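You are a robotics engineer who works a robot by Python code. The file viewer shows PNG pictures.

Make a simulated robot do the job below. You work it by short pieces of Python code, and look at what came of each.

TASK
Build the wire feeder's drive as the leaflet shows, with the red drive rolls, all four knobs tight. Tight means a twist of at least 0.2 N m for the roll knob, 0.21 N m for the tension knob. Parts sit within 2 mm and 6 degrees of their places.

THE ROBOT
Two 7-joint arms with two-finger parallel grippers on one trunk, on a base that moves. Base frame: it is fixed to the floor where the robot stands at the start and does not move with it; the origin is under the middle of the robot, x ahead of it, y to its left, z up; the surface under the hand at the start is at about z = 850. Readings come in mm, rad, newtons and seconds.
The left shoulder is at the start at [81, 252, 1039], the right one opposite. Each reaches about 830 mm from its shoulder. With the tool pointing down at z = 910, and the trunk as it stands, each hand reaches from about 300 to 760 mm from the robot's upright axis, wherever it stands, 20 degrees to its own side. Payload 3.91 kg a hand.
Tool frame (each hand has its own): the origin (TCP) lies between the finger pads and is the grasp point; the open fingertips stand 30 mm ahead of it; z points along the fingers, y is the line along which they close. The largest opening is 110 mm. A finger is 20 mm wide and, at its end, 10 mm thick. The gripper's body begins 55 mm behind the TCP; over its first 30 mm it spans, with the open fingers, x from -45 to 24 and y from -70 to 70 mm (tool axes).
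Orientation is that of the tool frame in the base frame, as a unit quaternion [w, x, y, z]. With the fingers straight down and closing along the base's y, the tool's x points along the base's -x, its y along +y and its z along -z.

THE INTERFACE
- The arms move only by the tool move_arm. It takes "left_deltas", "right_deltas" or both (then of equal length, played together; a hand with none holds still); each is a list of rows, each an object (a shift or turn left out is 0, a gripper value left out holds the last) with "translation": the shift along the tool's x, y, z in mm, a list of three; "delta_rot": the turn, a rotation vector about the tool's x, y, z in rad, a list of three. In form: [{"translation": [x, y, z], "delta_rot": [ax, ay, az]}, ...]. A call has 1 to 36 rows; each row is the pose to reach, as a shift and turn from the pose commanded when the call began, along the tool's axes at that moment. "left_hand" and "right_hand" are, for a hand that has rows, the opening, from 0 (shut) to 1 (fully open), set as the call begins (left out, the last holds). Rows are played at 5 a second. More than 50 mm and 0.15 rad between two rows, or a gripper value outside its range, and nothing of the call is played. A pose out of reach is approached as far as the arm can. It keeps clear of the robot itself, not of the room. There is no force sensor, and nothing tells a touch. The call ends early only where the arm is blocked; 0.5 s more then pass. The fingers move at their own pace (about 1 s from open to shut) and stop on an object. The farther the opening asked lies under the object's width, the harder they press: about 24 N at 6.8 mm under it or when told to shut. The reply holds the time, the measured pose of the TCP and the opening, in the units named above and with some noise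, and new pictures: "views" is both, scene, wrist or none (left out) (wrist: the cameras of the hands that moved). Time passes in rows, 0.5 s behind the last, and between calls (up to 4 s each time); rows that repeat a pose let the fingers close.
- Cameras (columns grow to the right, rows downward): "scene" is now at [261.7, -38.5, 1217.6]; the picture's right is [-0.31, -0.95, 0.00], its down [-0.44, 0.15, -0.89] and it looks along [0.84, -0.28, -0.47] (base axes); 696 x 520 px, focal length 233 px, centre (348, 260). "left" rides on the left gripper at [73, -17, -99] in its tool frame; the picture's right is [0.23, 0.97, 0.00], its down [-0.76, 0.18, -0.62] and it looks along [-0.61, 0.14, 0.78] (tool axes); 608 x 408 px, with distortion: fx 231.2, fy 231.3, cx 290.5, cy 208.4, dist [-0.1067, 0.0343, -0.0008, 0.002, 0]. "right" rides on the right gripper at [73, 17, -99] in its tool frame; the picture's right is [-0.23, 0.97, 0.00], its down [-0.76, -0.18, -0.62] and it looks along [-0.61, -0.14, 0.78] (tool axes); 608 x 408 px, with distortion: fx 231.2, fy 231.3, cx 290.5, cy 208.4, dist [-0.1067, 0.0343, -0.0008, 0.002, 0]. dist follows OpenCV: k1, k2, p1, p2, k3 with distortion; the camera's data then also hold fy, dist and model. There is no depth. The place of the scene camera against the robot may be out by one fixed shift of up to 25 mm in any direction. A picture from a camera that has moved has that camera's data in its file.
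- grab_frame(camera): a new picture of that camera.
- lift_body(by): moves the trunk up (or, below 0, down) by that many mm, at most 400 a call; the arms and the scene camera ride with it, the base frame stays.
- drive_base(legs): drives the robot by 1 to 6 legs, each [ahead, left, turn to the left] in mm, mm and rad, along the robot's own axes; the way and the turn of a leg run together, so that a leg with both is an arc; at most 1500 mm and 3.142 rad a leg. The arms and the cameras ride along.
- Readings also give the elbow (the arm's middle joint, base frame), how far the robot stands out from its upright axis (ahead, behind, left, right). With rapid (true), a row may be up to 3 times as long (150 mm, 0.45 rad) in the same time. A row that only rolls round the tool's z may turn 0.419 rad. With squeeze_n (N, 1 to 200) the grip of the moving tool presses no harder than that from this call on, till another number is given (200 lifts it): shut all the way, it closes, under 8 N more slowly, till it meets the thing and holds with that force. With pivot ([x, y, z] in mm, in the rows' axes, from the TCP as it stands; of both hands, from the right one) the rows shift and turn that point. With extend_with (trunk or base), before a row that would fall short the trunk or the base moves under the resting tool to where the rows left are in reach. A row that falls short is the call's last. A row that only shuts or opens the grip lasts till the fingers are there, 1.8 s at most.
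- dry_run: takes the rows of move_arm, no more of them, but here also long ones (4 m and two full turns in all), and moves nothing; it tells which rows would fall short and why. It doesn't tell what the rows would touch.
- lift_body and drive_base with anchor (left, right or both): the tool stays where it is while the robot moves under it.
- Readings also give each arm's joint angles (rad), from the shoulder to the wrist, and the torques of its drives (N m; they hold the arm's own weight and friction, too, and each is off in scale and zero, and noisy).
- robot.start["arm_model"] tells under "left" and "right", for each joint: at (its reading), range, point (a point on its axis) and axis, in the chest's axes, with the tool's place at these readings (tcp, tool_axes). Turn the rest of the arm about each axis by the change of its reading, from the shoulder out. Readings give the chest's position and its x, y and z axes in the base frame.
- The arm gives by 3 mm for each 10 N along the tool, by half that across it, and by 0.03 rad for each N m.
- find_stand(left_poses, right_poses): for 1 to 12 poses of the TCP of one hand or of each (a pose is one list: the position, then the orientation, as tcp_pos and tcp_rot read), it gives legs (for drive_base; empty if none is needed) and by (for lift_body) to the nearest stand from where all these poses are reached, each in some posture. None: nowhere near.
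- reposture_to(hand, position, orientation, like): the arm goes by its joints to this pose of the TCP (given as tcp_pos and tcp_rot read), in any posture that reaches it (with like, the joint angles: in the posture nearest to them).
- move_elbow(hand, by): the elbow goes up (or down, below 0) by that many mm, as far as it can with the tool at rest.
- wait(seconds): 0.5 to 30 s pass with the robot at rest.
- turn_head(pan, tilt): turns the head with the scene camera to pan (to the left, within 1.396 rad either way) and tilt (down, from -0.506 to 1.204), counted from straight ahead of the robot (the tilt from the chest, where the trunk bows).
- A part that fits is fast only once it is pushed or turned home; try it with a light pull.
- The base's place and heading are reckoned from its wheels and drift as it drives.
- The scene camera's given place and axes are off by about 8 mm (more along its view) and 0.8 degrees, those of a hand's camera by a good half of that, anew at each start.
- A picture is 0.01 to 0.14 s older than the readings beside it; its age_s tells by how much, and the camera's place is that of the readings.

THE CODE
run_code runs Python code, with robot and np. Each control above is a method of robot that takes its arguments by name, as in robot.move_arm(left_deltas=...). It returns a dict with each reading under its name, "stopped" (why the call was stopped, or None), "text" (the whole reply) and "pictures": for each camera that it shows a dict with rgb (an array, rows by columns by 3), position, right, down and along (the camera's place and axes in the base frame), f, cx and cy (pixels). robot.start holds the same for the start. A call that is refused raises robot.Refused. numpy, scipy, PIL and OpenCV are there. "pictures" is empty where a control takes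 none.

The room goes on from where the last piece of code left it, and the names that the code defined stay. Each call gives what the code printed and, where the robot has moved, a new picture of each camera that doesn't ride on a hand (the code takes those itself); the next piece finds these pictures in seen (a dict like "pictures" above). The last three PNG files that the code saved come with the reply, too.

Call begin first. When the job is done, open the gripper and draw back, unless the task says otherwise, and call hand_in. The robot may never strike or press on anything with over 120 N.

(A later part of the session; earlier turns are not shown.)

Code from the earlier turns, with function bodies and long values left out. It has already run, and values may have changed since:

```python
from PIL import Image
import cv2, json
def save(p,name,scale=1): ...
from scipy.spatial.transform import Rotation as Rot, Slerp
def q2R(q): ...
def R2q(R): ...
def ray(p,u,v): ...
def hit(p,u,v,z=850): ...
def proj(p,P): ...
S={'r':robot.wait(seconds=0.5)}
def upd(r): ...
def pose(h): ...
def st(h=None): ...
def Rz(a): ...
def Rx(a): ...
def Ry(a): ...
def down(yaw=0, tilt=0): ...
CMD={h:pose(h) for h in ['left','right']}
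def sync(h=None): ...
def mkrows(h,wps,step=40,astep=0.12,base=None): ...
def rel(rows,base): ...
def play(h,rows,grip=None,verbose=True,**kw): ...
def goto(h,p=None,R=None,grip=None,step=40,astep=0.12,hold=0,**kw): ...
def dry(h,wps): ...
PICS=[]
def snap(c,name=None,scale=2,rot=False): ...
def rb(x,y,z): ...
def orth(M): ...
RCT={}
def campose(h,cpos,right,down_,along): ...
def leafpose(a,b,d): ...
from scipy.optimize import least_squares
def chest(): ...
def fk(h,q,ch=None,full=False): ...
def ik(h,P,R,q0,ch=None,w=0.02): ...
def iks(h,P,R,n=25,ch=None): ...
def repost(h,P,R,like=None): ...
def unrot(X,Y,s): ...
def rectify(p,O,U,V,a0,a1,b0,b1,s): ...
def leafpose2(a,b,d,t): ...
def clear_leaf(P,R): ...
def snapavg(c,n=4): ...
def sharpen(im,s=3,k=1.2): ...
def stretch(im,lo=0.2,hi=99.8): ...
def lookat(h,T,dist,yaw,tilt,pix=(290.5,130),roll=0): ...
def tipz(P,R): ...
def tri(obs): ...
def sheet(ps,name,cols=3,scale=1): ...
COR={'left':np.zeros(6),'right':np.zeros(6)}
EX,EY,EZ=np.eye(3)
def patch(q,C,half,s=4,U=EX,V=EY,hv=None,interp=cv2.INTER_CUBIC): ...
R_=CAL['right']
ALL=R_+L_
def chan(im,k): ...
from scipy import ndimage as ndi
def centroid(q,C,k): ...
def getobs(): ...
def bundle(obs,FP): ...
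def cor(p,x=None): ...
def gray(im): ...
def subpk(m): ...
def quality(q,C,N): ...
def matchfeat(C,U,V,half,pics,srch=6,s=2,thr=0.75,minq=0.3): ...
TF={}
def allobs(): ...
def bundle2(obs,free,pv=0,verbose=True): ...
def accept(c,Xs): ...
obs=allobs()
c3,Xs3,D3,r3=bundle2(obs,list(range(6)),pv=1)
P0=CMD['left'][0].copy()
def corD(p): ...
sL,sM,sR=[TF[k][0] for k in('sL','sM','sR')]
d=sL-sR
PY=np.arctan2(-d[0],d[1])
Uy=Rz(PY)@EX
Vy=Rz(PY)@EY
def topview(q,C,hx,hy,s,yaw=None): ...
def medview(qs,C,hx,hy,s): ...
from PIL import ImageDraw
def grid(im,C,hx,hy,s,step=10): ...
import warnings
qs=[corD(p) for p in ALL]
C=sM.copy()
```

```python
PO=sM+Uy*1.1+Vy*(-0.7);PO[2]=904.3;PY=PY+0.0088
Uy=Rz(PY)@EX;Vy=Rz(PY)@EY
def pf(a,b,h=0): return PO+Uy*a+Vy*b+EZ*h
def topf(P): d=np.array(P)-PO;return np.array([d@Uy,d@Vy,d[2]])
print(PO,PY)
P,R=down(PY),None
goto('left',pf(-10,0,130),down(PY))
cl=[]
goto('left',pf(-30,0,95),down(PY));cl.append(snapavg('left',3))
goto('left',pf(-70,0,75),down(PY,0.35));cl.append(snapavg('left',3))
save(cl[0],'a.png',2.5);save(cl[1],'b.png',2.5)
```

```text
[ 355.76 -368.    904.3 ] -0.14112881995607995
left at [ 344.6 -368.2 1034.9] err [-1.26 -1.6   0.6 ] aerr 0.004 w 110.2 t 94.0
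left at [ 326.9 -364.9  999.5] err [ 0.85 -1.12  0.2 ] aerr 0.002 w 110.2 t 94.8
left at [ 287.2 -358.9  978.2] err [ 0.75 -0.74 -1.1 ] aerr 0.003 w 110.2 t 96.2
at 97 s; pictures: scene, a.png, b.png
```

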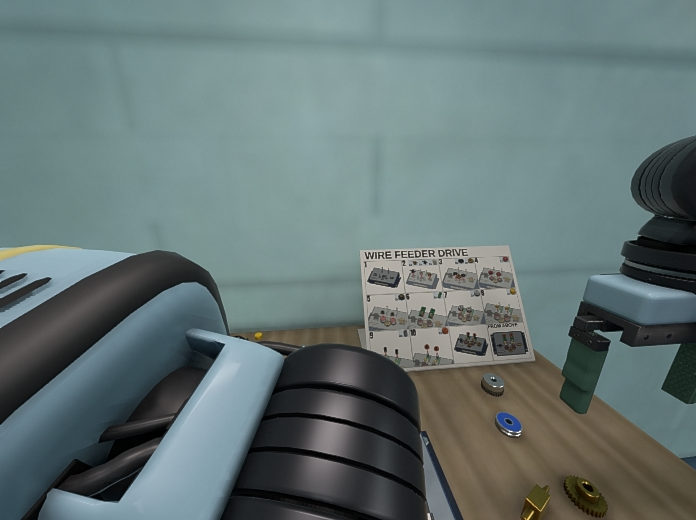

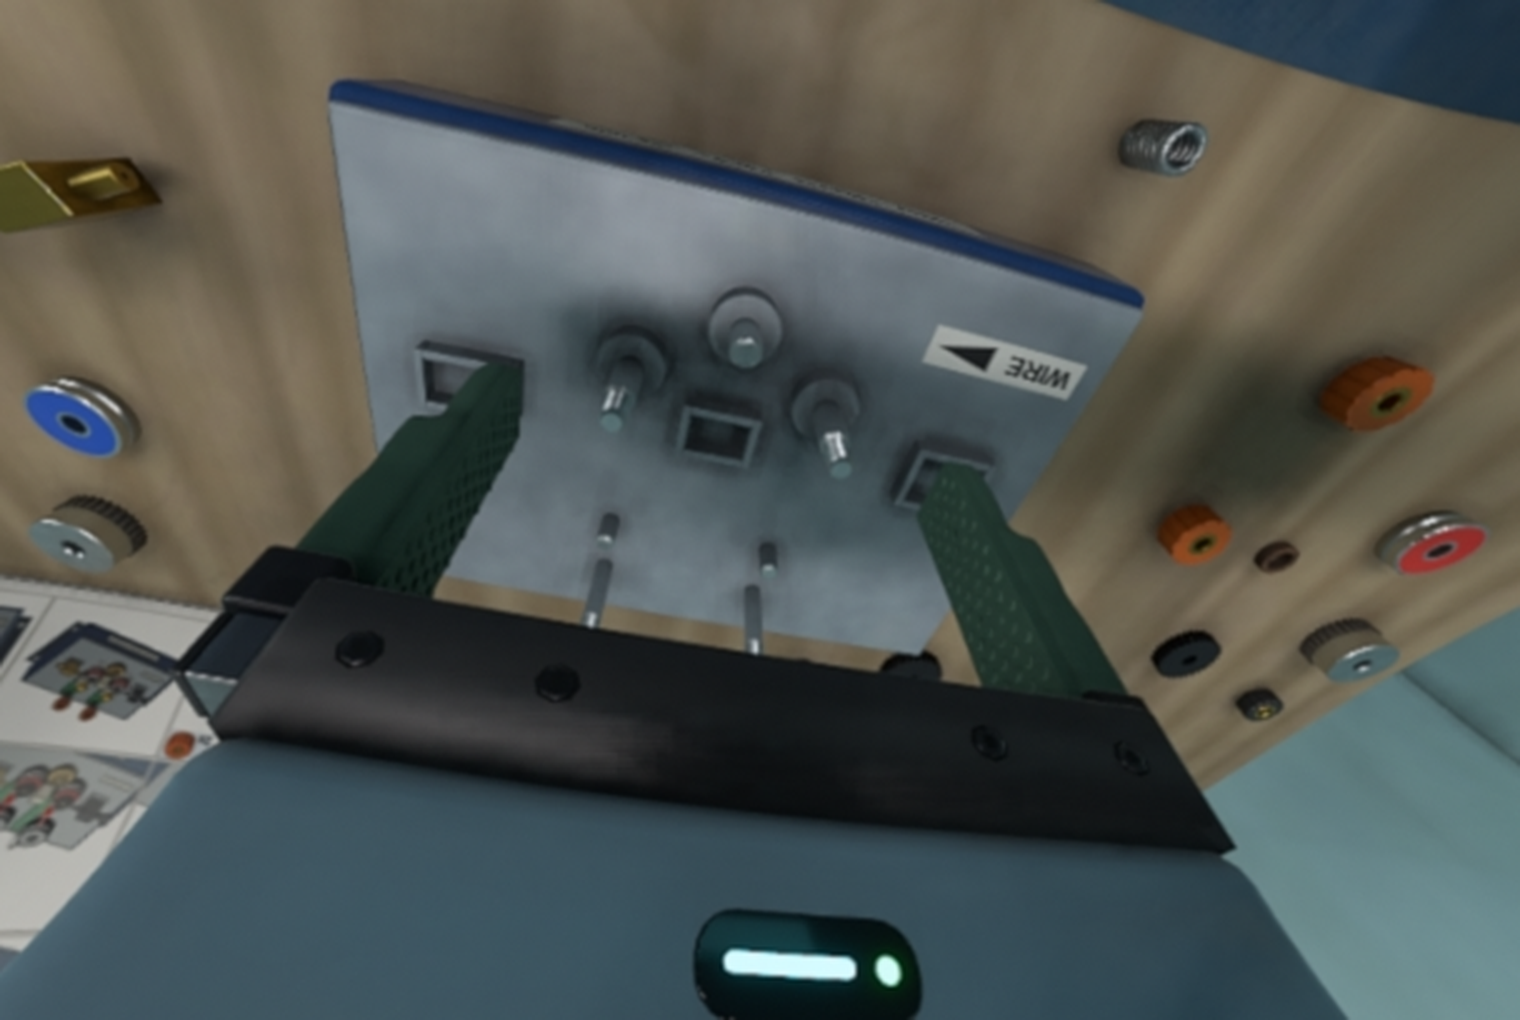

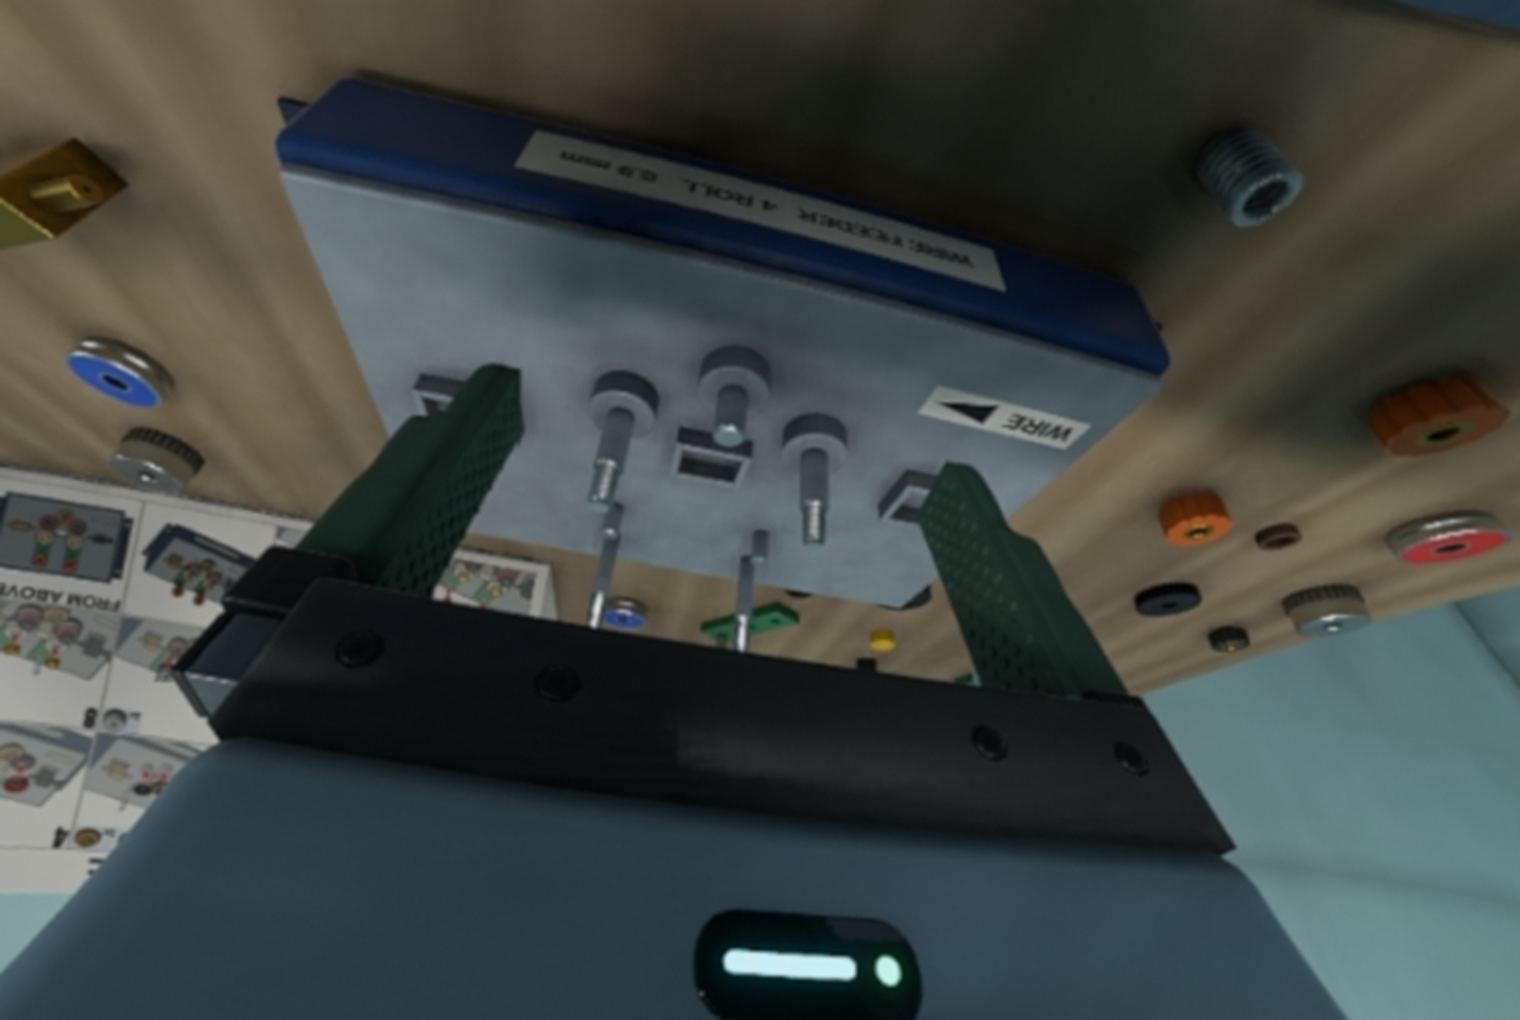

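```python
goto('left',pf(-30,60,130),down(PY))
HE={}
for c in ['left','right']:
    ps=[p for p in PICS if p['cam']==c and 'tcp' in p]
    for p in ps: cor(p)
    pc=np.mean([p['tcp'][1].T@(p['position']-p['tcp'][0]) for p in ps],0)
    Rc=orth(np.mean([p['tcp'][1].T@p['Rw'] for p in ps],0))
    print(c,pc,Rc)
    HE[c]=(pc+Rc@COR[c][:3],Rc@Rot.from_rotvec(COR[c][3:6]).as_matrix());print(HE[c])
def toolcam(p):
    q=dict(p);q['position']=HE[p['cam']][0];q['right'],q['down'],q['along']=HE[p['cam']][1].T;return q
def overlay(q,polys,box=None,s=4,name=None,st_=True):
    im=np.asarray(q['rgb'])
    x0,y0,x1,y1=box if box is not None else (0,0,im.shape[1],im.shape[0])
    x0=max(0,int(x0));y0=max(0,int(y0));x1=min(im.shape[1],int(x1));y1=min(im.shape[0],int(y1))
    c=cv2.resize(im[y0:y1,x0:x1],None,fx=s,fy=s,interpolation=cv2.INTER_CUBIC)
    if st_: c=(255*(stretch(c,0.1,99.5)/255.)**0.75).astype(np.uint8)
    c=np.ascontiguousarray(c)
    for pl in polys:
        col=(255,255,0)
        if isinstance(pl,tuple): pl,col=pl
        pl=np.array(pl,float)
        pl=np.concatenate([np.linspace(pl[i],pl[i+1],4,endpoint=False) for i in range(len(pl)-1)]+[pl[-1:]])
        uv=(proj(q,pl)-[x0,y0]+0.5)*s-0.5
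        cv2.polylines(c,[np.round(uv*16).astype(np.int32)],False,col,1,cv2.LINE_AA,4)
    if name: Image.fromarray(c).save(name)
    return c
def fingerlines(w):
    out=[]
    for sg in(-1,1):
        y=sg*w/2
        out.append([[-10,y,-40],[-10,y,30],[10,y,30],[10,y,-40]]);out.append([[10,y,30],[10,y+sg*10,30],[10,y+sg*10,5]])
    return out
a=overlay(toolcam(cl[0]),fingerlines(110),(130,120,460,290),4)
b=overlay(toolcam(R_[1]),fingerlines(110),(150,120,480,290),4)
sheet([a,b],'a.png',1)
```

```text
left at [ 335.1 -305.5 1035.8] err [ 0.61 -1.12  1.5 ] aerr 0.008 w 110.2 t 97.7
left [ 74.11 -16.85 -98.25] [[ 0.23 -0.76 -0.61]
 [ 0.97  0.18  0.14]
 [-0.   -0.62  0.78]]
(array([  77.09,  -18.55, -100.18]), array([[ 0.23, -0.76, -0.61],
       [ 0.97,  0.19,  0.14],
       [ 0.01, -0.62,  0.78]]))
right [ 73.82  16.63 -98.54] [[-0.23 -0.76 -0.61]
 [ 0.97 -0.18 -0.14]
 [ 0.   -0.62  0.78]]
(array([  81.77,   15.62, -102.27]), array([[-0.23, -0.76, -0.61],
       [ 0.97, -0.17, -0.15],
       [ 0.01, -0.63,  0.78]]))
at 98 s; pictures: scene, a.png
```

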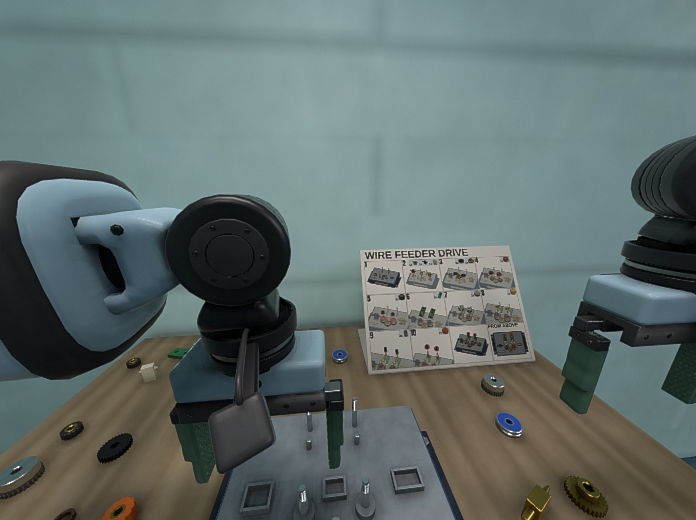

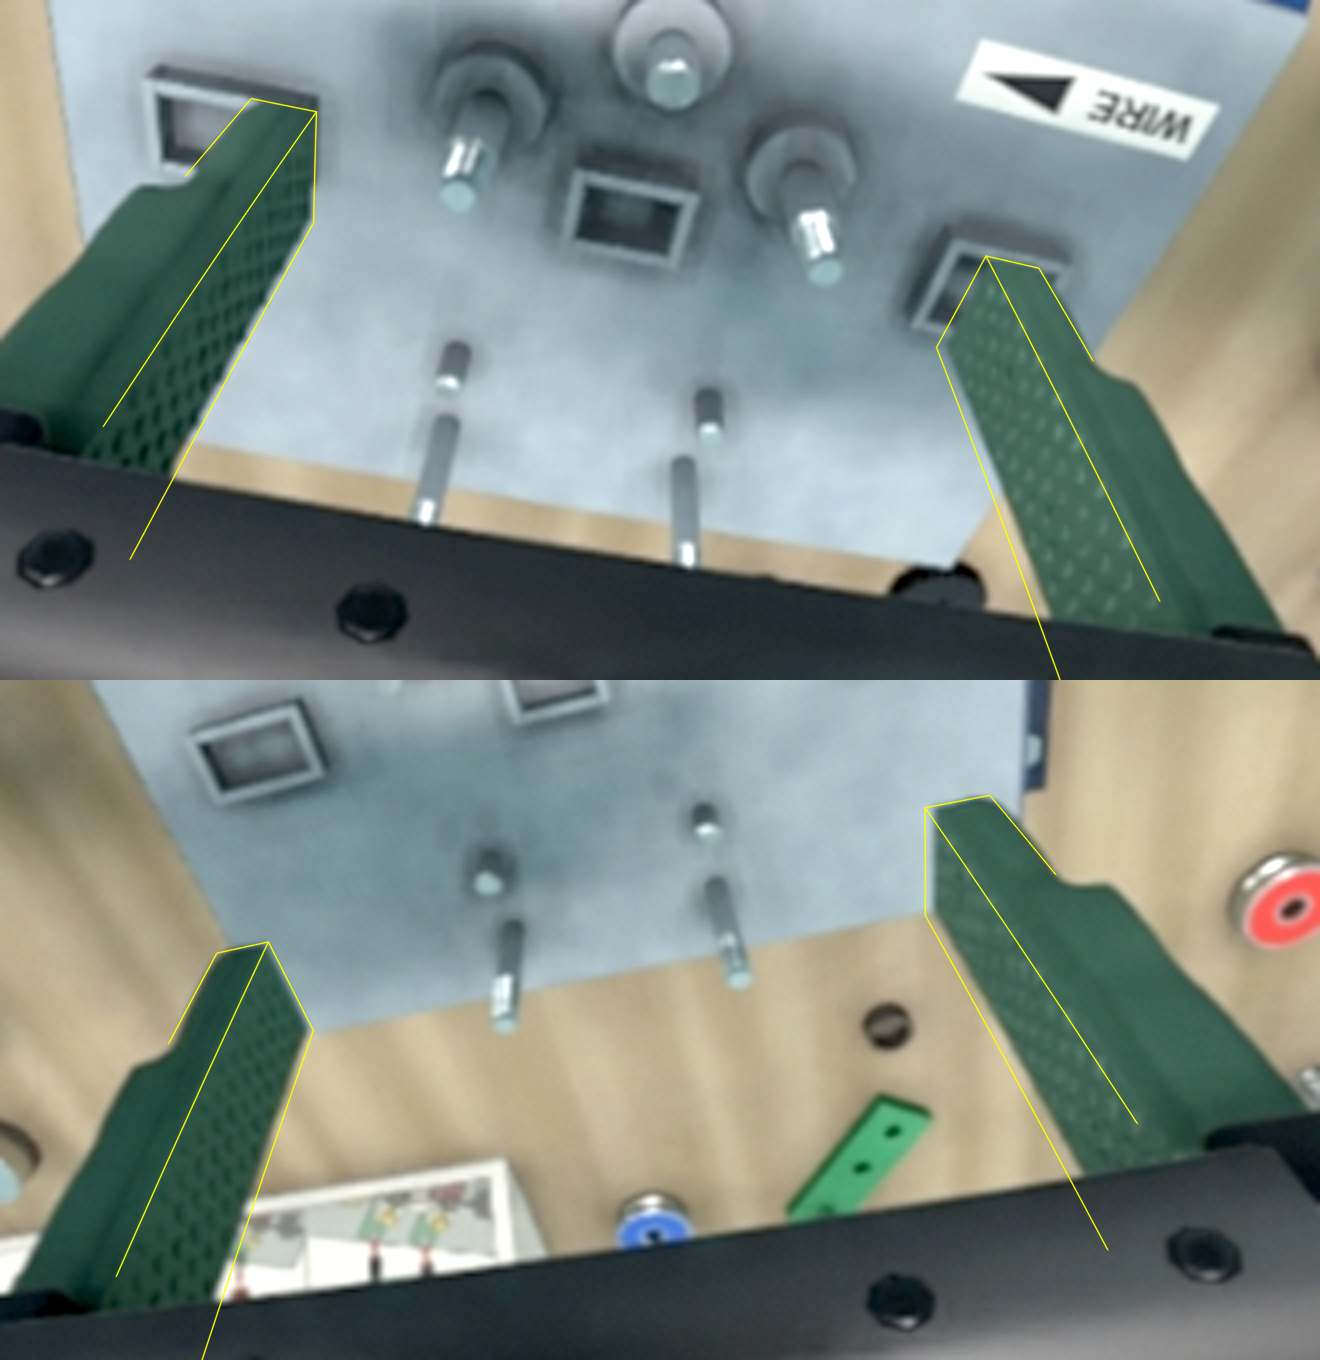

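```python
def boxpts(x0,x1,y0,y1,z0,z1): return np.array([[x,y,z] for x in(x0,x1) for y in(y0,y1) for z in(z0,z1)],float)
def gmask(p,held=None):
    q=toolcam(cor(p));w=p.get('w',110);m=np.zeros((408,608),np.uint8)
    bs=[]
    for sg in(-1,1):
        bs+=[boxpts(-11,11,sg*(w/2-1),sg*(w/2+11),0,31),boxpts(-12,13,sg*(w/2-1),sg*(w/2+18),-45,8),boxpts(-14,16,sg*(w/2-1),sg*(w/2+22),-56,-36)]
    if held is not None: bs.append(held)
    for b in bs:
        cv2.fillConvexPoly(m,cv2.convexHull(np.round(proj(q,b)).astype(np.int32)),1)
    body={'right':[(80,408),(124,335),(122,331),(143,281),(206,275),(420,243),(470,235),(512,294),(525,308),(608,400),(608,408)],'left':[(0,385),(82,297),(126,229),(175,240),(390,274),(459,280),(495,340),(540,408),(0,408)]}[p['cam']]
    cv2.fillPoly(m,[np.array(body)],1)
    return cv2.dilate(m,np.ones((7,7),np.uint8))
_snap0=snap
def snap(c,name=None,scale=2,rot=False):
    p=_snap0(c,name,scale,rot)
    if c!='scene': p['w']=S['r'][c+'_gripper_width'];p['cmd']=CMD[c]
    return p
# rectangles: name -> [a0,a1,b0,b1,h,polarity(+1: brighter inside)]
RECT={'plate':[-79.3,109.1,-134.2,134.6,0,1],'label':[-57.3,-43,64,124.5,0.1,1],
 'sLo':[-13.1,13.1,75.4,107.8,9,1],'sLi':[-10.4,10.4,78.1,105.1,9,-1],
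 'sMo':[-10.3,10.3,-13.9,13.9,9,1],'sMi':[-7.5,7.5,-11.2,11.2,9,-1],
 'sRo':[-11.1,11.1,-110.3,-73.7,9,1],'sRi':[-8.4,8.4,-107.6,-76.4,9,-1]}
CIRC={'bL':[-20.5,35,11.5,9,1],'bR':[-20.5,-35,11.5,9,1],'bM':[-41.7,0,11.5,9,1]}
def rectsamples(k,step):
    a0,a1,b0,b1,h,pol=RECT[k];out=[]
    m=6 if k=='plate' else 2.5
    for j,(ax,val,lo,hi,sg) in enumerate([(0,a0,b0,b1,-1),(0,a1,b0,b1,1),(1,b0,a0,a1,-1),(1,b1,a0,a1,1)]):
        for t in np.linspace(lo+m,hi-m,max(2,int((hi-lo-2*m)/step)+1)):
            P=[val,t,h] if ax==0 else [t,val,h];N=[sg,0,0] if ax==0 else [0,sg,0]
            out.append((P,N,pol,k,j))
    return out
def findedges(q,Pw,Nw,pol,mask,rng=3.0,img=None,mincon=5):
    # returns measured pixel, image normal, strength
    g=img if img is not None else np.asarray(q['rgb']).astype(np.float32)@np.array([0.15,0.45,0.4],np.float32)
    uv=proj(q,Pw);Tw=np.cross(Nw,EZ) if not isinstance(Nw,tuple) else Nw[1]
    if isinstance(Nw,tuple): Nw=Nw[0]
    t=proj(q,Pw+Tw*0.5)-uv;t/=np.linalg.norm(t,axis=1)[:,None]
    n=np.c_[-t[:,1],t[:,0]];n*=np.sign(((proj(q,Pw+Nw*0.5)-uv)*n).sum(1))[:,None]
    ss=np.arange(-rng-1.5,rng+1.51,0.25);prof=0
    for k in(-1,0,1):
        xy=(uv[:,None,:]+ss[None,:,None]*n[:,None,:]+k*t[:,None,:]).astype(np.float32)
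        prof=prof+ndi.map_coordinates(g,[xy[...,1],xy[...,0]],order=3,mode='nearest')/3
    gr=-ndi.gaussian_filter1d(prof,1.5,axis=1,order=1)*4
    pol=np.asarray(pol)*np.ones(len(uv));gr=np.where(pol[:,None]==0,np.abs(gr),gr*pol[:,None])
    i=np.argmax(gr[:,6:-6],1)+6;ar=np.arange(len(i))
    y0,y1,y2=gr[ar,i-2],gr[ar,i],gr[ar,i+2];den=y0-2*y1+y2
    d=ss[i]+np.clip(np.where(den<-1e-6,(y0-y2)/(2*den-1e-12),0),-1,1)*0.5
    H,Wd=g.shape;dirs=Pw-q['position'];cs=(dirs@q['along'])/np.linalg.norm(dirs,axis=1)
    ok=(uv[:,0]>5)&(uv[:,0]<Wd-6)&(uv[:,1]>5)&(uv[:,1]<H-6)&(cs>0.5)&(y1>mincon)&(i>6)&(i<len(ss)-7)
    if mask is not None:
        ii=np.clip(np.round(uv).astype(int),0,[Wd-1,H-1]);ok&=mask[ii[:,1],ii[:,0]]==0
    return uv+d[:,None]*n,n,y1,ok
def plateR(): return Rz(PY)
def edgeobs(q,names,mask,rng=3):
    sm=sum([rectsamples(k,5 if k=='plate' else 2) for k in names],[])
    Pl=np.array([s[0] for s in sm],float);Nl=np.array([s[1] for s in sm],float)
    m,n,y,ok=findedges(q,PO+Pl@plateR().T,Nl@plateR().T,[s[2] for s in sm],mask,rng)
    return [s for s,o in zip(sm,ok) if o],Pl[ok],m[ok],n[ok],y[ok]
# residuals per edge, in mm on the edge's plane
for k in RECT:
    res={j:[] for j in range(4)}
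    for p in ALL:
        q=corD(p);sm,Pl,m,n,y=edgeobs(q,[k],gmask(p),2.0 if k[0]=='s' else 3)
        for j in range(4):
            v=[topf(hit(q,*mm,PO[2]+RECT[k][4]))[j//2]-s[0][j//2] for s,mm in zip(sm,m) if s[4]==j]
            if len(v)>=3: res[j].append(np.median(v))
    print(k,[(round(np.median(v),2),round(1.48*np.median(np.abs(v-np.median(v))),2),len(v)) for v in map(np.array,res.values())])
```

```text
plate [(np.float64(-0.06), np.float64(0.17), 17), (np.float64(-0.1), np.float64(0.32), 20), (np.float64(-0.02), np.float64(0.56), 19), (np.float64(-0.14), np.float64(0.43), 20)]
label [(np.float64(0.04), np.float64(0.05), 15), (np.float64(-0.06), np.float64(0.05), 18), (np.float64(0.93), np.float64(0.07), 16), (np.float64(0.75), np.float64(0.08), 15)]
sLo [(np.float64(-0.24), np.float64(0.17), 19), (np.float64(-0.1), np.float64(0.14), 20), (np.float64(0.5), np.float64(0.33), 20), (np.float64(0.43), np.float64(0.25), 17)]
sLi [(np.float64(-0.39), np.float64(0.1), 20), (np.float64(-0.06), np.float64(0.18), 20), (np.float64(0.46), np.float64(0.11), 20), (np.float64(0.36), np.float64(0.3), 19)]
sMo [(np.float64(0.09), np.float64(0.15), 20), (np.float64(-0.23), np.float64(0.12), 20), (np.float64(-0.28), np.float64(0.23), 20), (np.float64(0.22), np.float64(0.18), 20)]
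sMi [(np.float64(-0.17), np.float64(0.08), 20), (np.float64(-0.03), np.float64(0.2), 20), (np.float64(-0.37), np.float64(0.14), 20), (np.float64(0.31), np.float64(0.15), 20)]
sRo [(np.float64(0.01), np.float64(0.21), 17), (np.float64(0.18), np.float64(0.17), 19), (np.float64(0.14), np.float64(0.18), 12), (np.float64(0.22), np.float64(0.15), 19)]
sRi [(np.float64(-0.03), np.float64(0.12), 18), (np.float64(0.17), np.float64(0.15), 19), (np.float64(0.44), np.float64(0.11), 16), (np.float64(-0.08), np.float64(0.4), 19)]
at 98 s; pictures: none, as the robot has not moved
```

```python
PO=pf(-0.07,0.08);PY+=0.0015;Uy=Rz(PY)@EX;Vy=Rz(PY)@EY
RECT.update({'label':[-57.05,-42.85,64.85,125.15,0.1,1],'sLo':[-13.15,13.15,75.8,108.2,9,1],'sLi':[-10.55,10.55,78.5,105.5,9,-1],
 'sMo':[-10.15,10.15,-14.15,14.15,9,1],'sMi':[-7.55,7.55,-11.55,11.55,9,-1],'sRo':[-11.15,11.15,-110.15,-73.7,9,1],'sRi':[-8.5,8.5,-107.35,-76.5,9,-1]})
def localize(p,names=('plate','label','sLi','sMi','sRi','sLo','sMo','sRo'),held=None,sp=1.0,sr=0.0015,rngs=(3,1.5),x0=None,verbose=False):
    mask=gmask(p,held);x=np.zeros(6) if x0 is None else x0.copy();base=COR[p['cam']]
    def Q(x): 
        c=base.copy();c[:6]+=x;return cor(p,c)
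    for it,rng in enumerate(rngs):
        q=Q(x);nm=[k for k in names if rng<=2 or k[0]!='s']
        sm,Pl,m,n,y=edgeobs(q,nm,mask,rng)
        Pl=Pl.copy();cp=topf(q['position'])
        for i,s in enumerate(sm):
            if s[3]=='plate' and (cp-Pl[i])@np.array(s[1])>0: Pl[i,2]=-PT
        w=np.array([{'p':1/0.3,'l':1/0.2,'s':1/0.3}[s[3][0]] for s in sm])
        Pw=PO+Pl@plateR().T
        def f(x): return np.r_[((proj(Q(x),Pw)-m)*n).sum(1)*w,x[:3]/sp,x[3:]/sr]
        def loss(z):
            rho=np.empty((3,len(z)));rho[0]=np.log1p(z);rho[1]=1/(1+z);rho[2]=-1/(1+z)**2
            rho[0,-6:]=z[-6:];rho[1,-6:]=1;rho[2,-6:]=0;return rho
        s=least_squares(f,x,loss=loss,f_scale=1.0 if it else 2.0,x_scale=[1,1,1,.002,.002,.002]);x=s.x
    r=f(x)[:-6]/w;q=Q(x);q['x']=x;q['n']=int((np.abs(r)<0.5).sum());q['mad']=float(np.median(np.abs(r)))
    Rq=np.array([q['right'],q['down'],q['along']]).T;Rt=Rq@HE[p['cam']][1].T;q['T']=(q['position']-Rt@HE[p['cam']][0],Rt)
    q['res']=(sm,r,Pl)
    if verbose: print('loc n',q['n'],'/',len(r),'mad %.2f'%q['mad'],'dpos',p['Rw']@x[:3],'drot',np.degrees(p['Rw']@x[3:]))
    return q
PT=0
LQ=[localize(p,names=('label','sLi','sMi','sRi','sLo','sMo','sRo'),rngs=(2,1.5),x0=D3[p['id']]) for p in ALL]
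for j in range(4):
    rows=[]
    for q in LQ:
        sm,Pl,m,n,y=edgeobs(q,['plate'],gmask(q),3);cp=topf(q['position'])
        v=[topf(hit(q,*mm,PO[2]))[j//2]-s[0][j//2] for s,mm in zip(sm,m) if s[4]==j]
        if len(v)>5: rows.append((round((cp[j//2]-RECT['plate'][j])*(1 if j%2 else -1)/cp[2],2),round(float(np.median(v))*(1 if j%2 else -1),2)))
    print(j,[(float(a),b) for a,b in sorted(rows)])
```

```text
0 [(-0.42, -0.34), (-0.38, -0.36), (-0.37, -0.27), (-0.33, -0.07), (-0.32, -0.13), (-0.31, -0.11), (-0.29, -0.21), (-0.28, -0.08), (-0.24, 0.08), (-0.24, 0.21), (-0.19, 0.01), (-0.18, 0.06), (-0.18, 0.06), (-0.17, 0.27), (-0.16, 0.34), (-0.0, 0.1), (-0.0, 0.1)]
1 [(-0.8, -0.35), (-0.79, -0.35), (-0.7, -0.31), (-0.69, -0.35), (-0.6, -0.14), (-0.59, -0.05), (-0.57, 0.3), (-0.5, 0.25), (-0.5, 0.33), (-0.45, -0.22), (-0.45, -0.07), (-0.4, 0.08), (-0.38, 0.39), (-0.37, 0.18), (-0.36, -0.23), (-0.36, 0.07), (-0.35, 0.28), (-0.33, 0.22), (-0.3, 0.4), (-0.27, 0.48)]
2 [(-1.14, 0.31), (-0.96, 0.33), (-0.77, -0.23), (-0.69, 0.05), (-0.69, 0.24), (-0.68, -0.26), (-0.67, -0.54), (-0.59, -0.35), (-0.58, -0.35), (-0.58, -0.29), (-0.56, -0.26), (-0.55, 0.02), (-0.51, 0.4), (-0.45, 0.62), (-0.45, 0.67), (-0.41, 0.34), (-0.35, 0.18), (-0.23, 0.31), (-0.13, 0.46)]
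3 [(-0.95, -0.94), (-0.83, -1.22), (-0.63, -0.47), (-0.54, -0.58), (-0.54, 0.05), (-0.53, -0.35), (-0.52, -0.02), (-0.52, 0.24), (-0.44, 0.24), (-0.44, 0.51), (-0.42, -0.2), (-0.41, -0.16), (-0.37, -0.46), (-0.32, -0.38), (-0.32, -0.33), (-0.28, -0.05), (-0.26, -0.32), (-0.21, 0.13), (-0.09, 0.15), (0.06, 0.53)]
at 98 s; pictures: none, as the robot has not moved
```

```python
PT=1.0
qa=localize(cl[0],verbose=True);qb=localize(cl[1],verbose=True)
# median top views at several heights round each post
def mv(C,h,s=8): 
    return medview(LQ,C,h,h,s)
tiles=[]
for (a,b),hs in [((-20.5,35),[9,28,32,44,46,48,50]),((-41.7,0),[9,22,24,26,28,30,32]),((55,35),[0,10,12,14,16,18,20]),((82,35),[0,48,50,52,54,56,58])]:
    for h in hs:
        im=np.ascontiguousarray(stretch(mv(pf(a,b,h),14)));cv2.drawMarker(im,(112,112),(255,0,0),0,14);cv2.putText(im,str(h),(3,14),0,0.5,(255,255,0));tiles.append(im)
sheet(tiles,'a.png',7)
def sideview(q,C,hw,h0,h1,s=10):
    d=q['position']-C;d[2]=0;d/=np.linalg.norm(d);U=np.cross(EZ,d)
    im,ok,A,B=patch(q,C+EZ*(h0+h1)/2,hw,s,U,-EZ,hv=(h1-h0)/2);im=np.ascontiguousarray((255*(stretch(im,0.1,99.5)/255.)**0.8).astype(np.uint8))
    for h in range(int(np.ceil(h0/5))*5,int(h1)+1,5):
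        y=int((h1-h)*s);cv2.line(im,(0,y),(12,y),(255,255,0));cv2.putText(im,str(h),(14,y+4),0,0.4,(255,255,0))
    for a in range(-int(hw//5)*5,int(hw)+1,5):
        x=int((a+hw)*s);cv2.line(im,(x,0),(x,10 if a else 25),(255,255,0))
    return im
sheet([sideview(qb,pf(a,b),15,-10,62) for a,b in[(-20.5,35),(-41.7,0),(-20.5,-35),(55,35),(55,-35)]],'b.png',5)
```

```text
loc n 264 / 288 mad 0.15 dpos [-0.72 -0.29  0.51] drot [-0.08  0.1   0.03]
loc n 216 / 233 mad 0.12 dpos [-0.62  0.66  0.01] drot [-0.04 -0.09  0.03]
at 98 s; pictures: a.png, b.png
```

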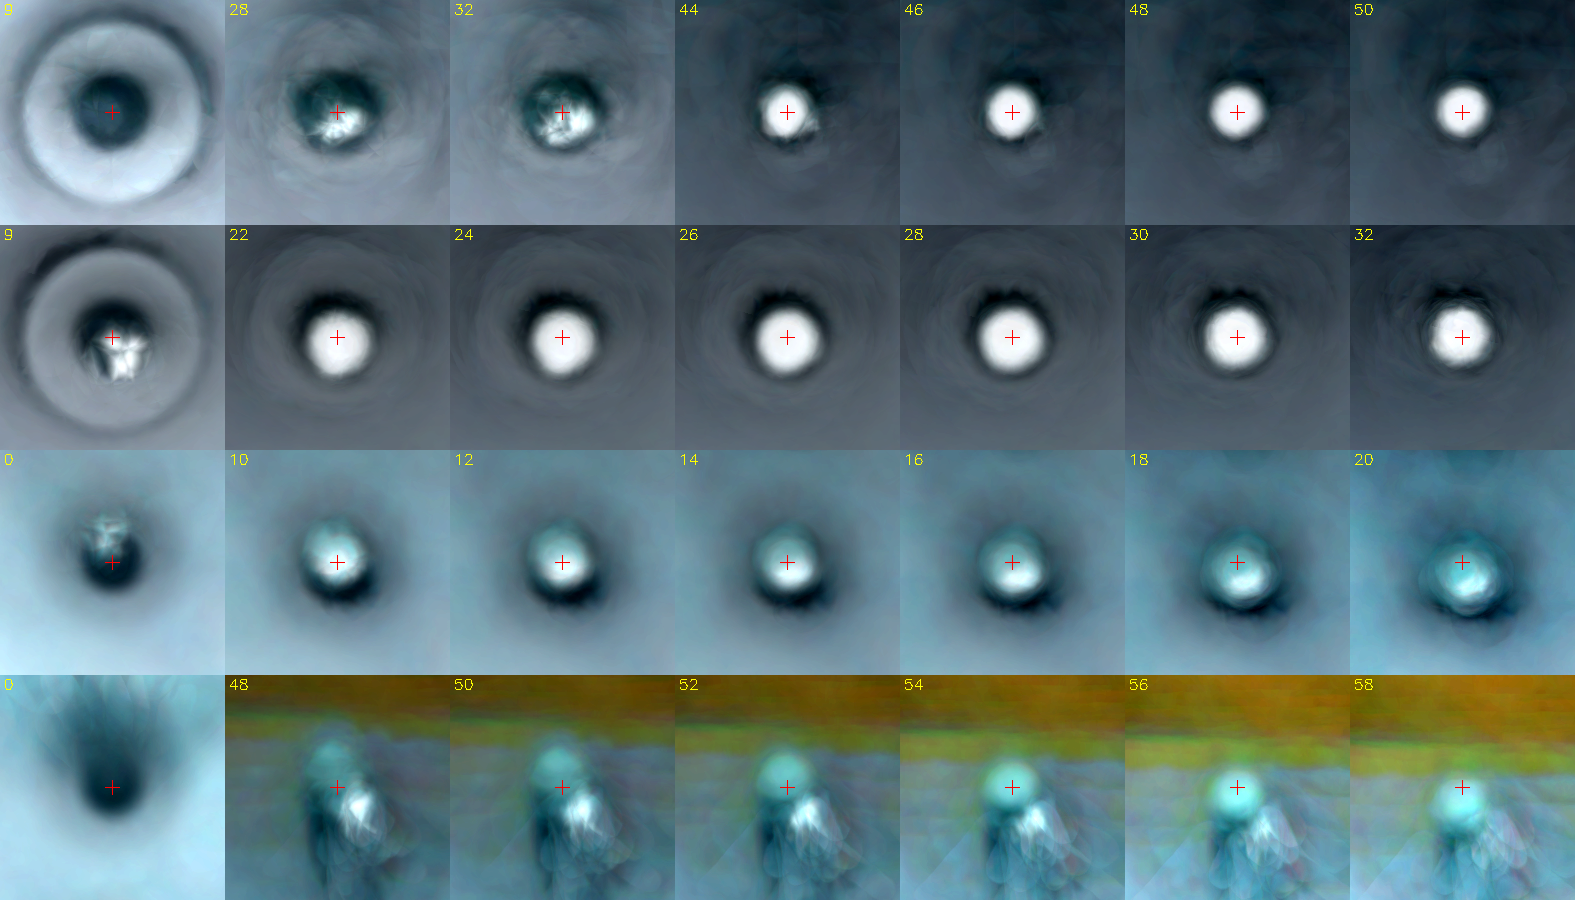

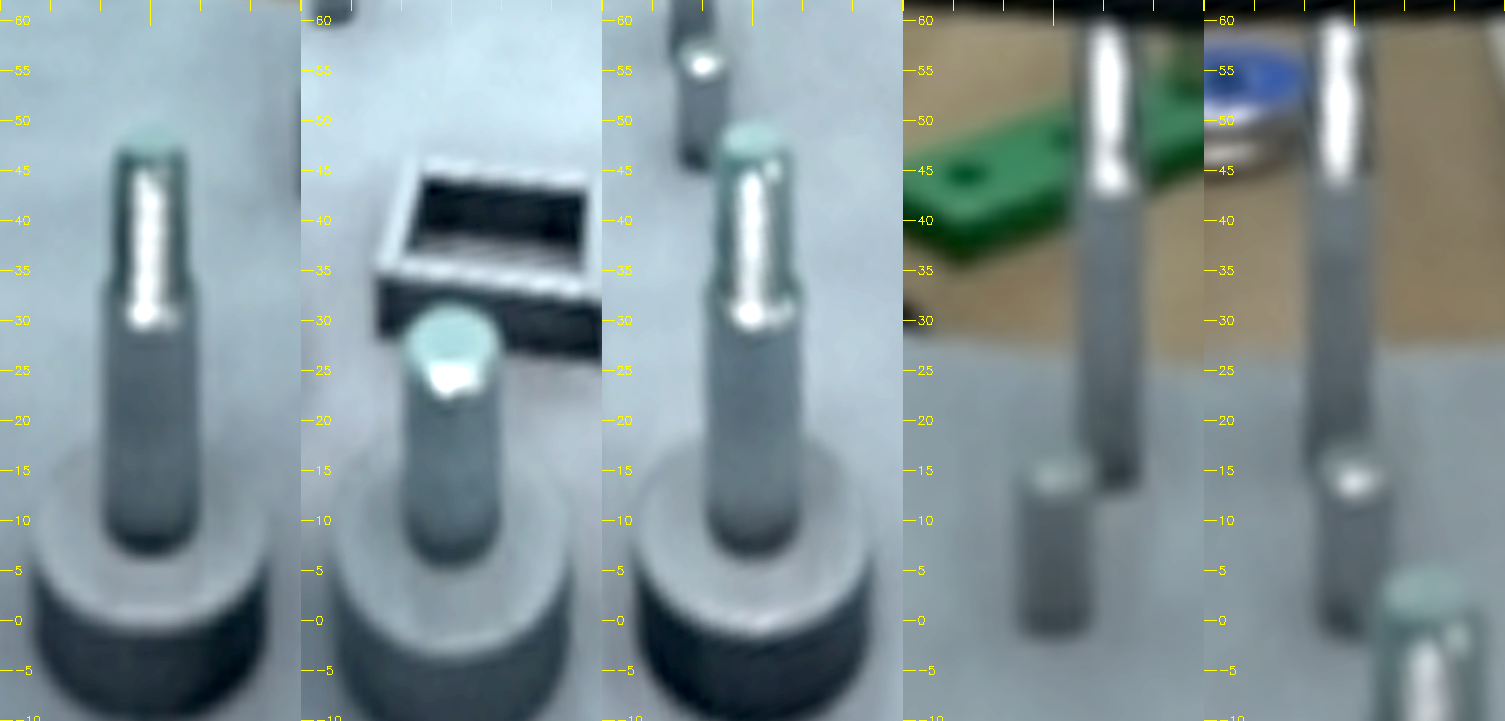

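```python
POST={'shL':[-20.5,35,48],'shR':[-20.5,-35,48],'shM':[-42,0,28],'pinL':[55.3,35,15],'pinR':[55.3,-35,15],'stL':[82.2,35,54],'stR':[82.2,-35,54]}
def circfit(qs,C,r,pol,rng=1.5,masks=None,free_h=True,verbose=True,th=None,chan_=None,mincon=3):
    C=np.array(C,float);th=np.linspace(0,2*np.pi,36,endpoint=False) if th is None else th
    N=np.c_[np.cos(th),np.sin(th),0*th]
    for it in range(3):
        ob=[]
        for i,q in enumerate(qs):
            img=None if chan_ is None else np.asarray(q['rgb']).astype(np.float32)@np.array(chan_,np.float32)
            m,n,y,ok=findedges(q,C+r*N,N,pol,None if masks is None else masks[i],rng,img,mincon)
            if ok.any(): ob.append((q,N[ok],m[ok],n[ok],y[ok]))
        def f(x): return np.concatenate([((proj(q,x[:3]+x[3]*Nk)-m)*n).sum(1)*np.minimum(1,y/np.median(y)) for q,Nk,m,n,y in ob]+[[(x[2]-C[2])*(0.01 if free_h else 100)]])
        s=least_squares(f,np.r_[C,r],loss='cauchy',f_scale=0.25);C=s.x[:3];r=s.x[3]
    if verbose: print('circle',C,'plate',topf(C),'r %.2f'%r,'mad %.2f'%np.median(np.abs(s.fun)),len(s.fun))
    return C,r
QS=LQ+[qa,qb];MS=[gmask(q) for q in QS]
for k,(a,b,h) in POST.items():
    print(k,end=' ');circfit(QS,pf(a,b,h),4.0 if k=='shM' else 3.2,1,masks=MS)
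for k in['shL','shR','shM']:
    print(k,end=' ');circfit(QS,pf(*POST[k][:2],9),11.6,1,masks=MS)
SV=[]
for (x,y) in [(370,-130),(430,10),(540,-40),(560,-220)]:
    P=np.array([x,y,1010.]);r=robot.dry_run(left_deltas=rel([(P,down(PY))],CMD['left']));print(P,r['text'])
```

```text
shL circle [ 340.46 -330.38  952.46] plate [-20.32  35.05  48.16] r 2.93 mad 0.15 752
shR circle [ 330.68 -399.63  952.38] plate [-20.36 -34.89  48.08] r 2.92 mad 0.15 707
shM circle [ 314.07 -362.02  930.94] plate [-42.05   0.05  26.64] r 3.66 mad 0.10 667
pinL circle [ 414.55 -341.11  918.69] plate [54.55 34.74 14.39] r 2.66 mad 0.22 659
pinR circle [ 405.03 -410.23  918.7 ] plate [ 54.74 -35.04  14.4 ] r 2.70 mad 0.22 661
stL circle [ 442.06 -344.63  958.78] plate [82.28 35.08 54.48] r 2.64 mad 0.17 609
stR circle [ 432.27 -413.9   958.89] plate [ 82.22 -34.88  54.59] r 2.62 mad 0.18 600
shL circle [ 340.24 -330.43  912.68] plate [-20.53  34.97   8.38] r 11.18 mad 0.11 669
shR circle [ 330.52 -399.66  912.85] plate [-20.51 -34.94   8.55] r 11.17 mad 0.12 626
shM circle [ 314.31 -362.1   912.76] plate [-41.79  -0.     8.46] r 11.17 mad 0.09 660
[ 370. -130. 1010.] every row is in reach
[ 430.   10. 1010.] every row is in reach
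[ 540.  -40. 1010.] every row is in reach
[ 560. -220. 1010.] every row is in reach
at 98 s; pictures: scene
```

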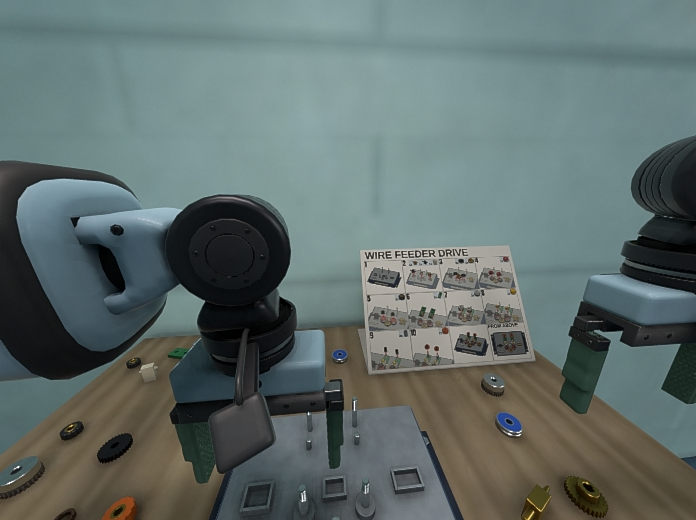

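```python
POST.update({'shL':[-20.45,35,48],'shR':[-20.45,-35,48],'shM':[-41.9,0,27],'pinL':[55.1,35,15],'pinR':[55.1,-35,15],'stL':[82.2,35,54.5],'stR':[82.2,-35,54.5]})
SV=[]
goto('left',[370,-110,1010],down(PY))
for P,R in [([370,-90,965],down(PY)),([470,30,965],down(PY)),([560,-60,965],down(PY,0.3)),([640,-50,965],down(PY,0.6)),([660,-230,975],down(PY,0.6))]:
    r=robot.dry_run(left_deltas=rel([(np.array(P,float),R)],CMD['left']))
    if not r['text'].startswith('every'): print(P,r['text']);continue
    goto('left',P,R);SV.append(snapavg('left',3))
def crop(p,box,s=2.5,rot=True):
    im=Image.fromarray(p['rgb']).crop(box);im=im.resize((int(im.width*s),int(im.height*s)),Image.LANCZOS)
    return np.asarray(im.rotate(180) if rot else im)
sheet([crop(p,(0,0,608,290)) for p in SV[:2]],'a.png',1)
sheet([crop(p,(0,0,608,290)) for p in SV[2:]],'b.png',1)
```

```text
left at [ 370.4 -110.8 1011.2] err [ 0.4 -0.8  1.2] aerr 0.005 w 110.2 t 99.2
left at [369.8 -91.3 966.4] err [-0.2 -1.3  1.4] aerr 0.006 w 110.2 t 100.0
left at [467.9  28.6 963.6] err [-2.1 -1.4 -1.4] aerr 0.007 w 110.2 t 101.7
left at [558.2 -61.5 965.2] err [-1.8 -1.5  0.2] aerr 0.010 w 110.2 t 103.4
left at [639.6 -52.2 963.9] err [-0.4 -2.2 -1.1] aerr 0.011 w 110.2 t 104.9
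left at [ 660.5 -231.   974.3] err [ 0.5 -1.  -0.7] aerr 0.006 w 110.2 t 106.8
at 107 s; pictures: scene, a.png
```

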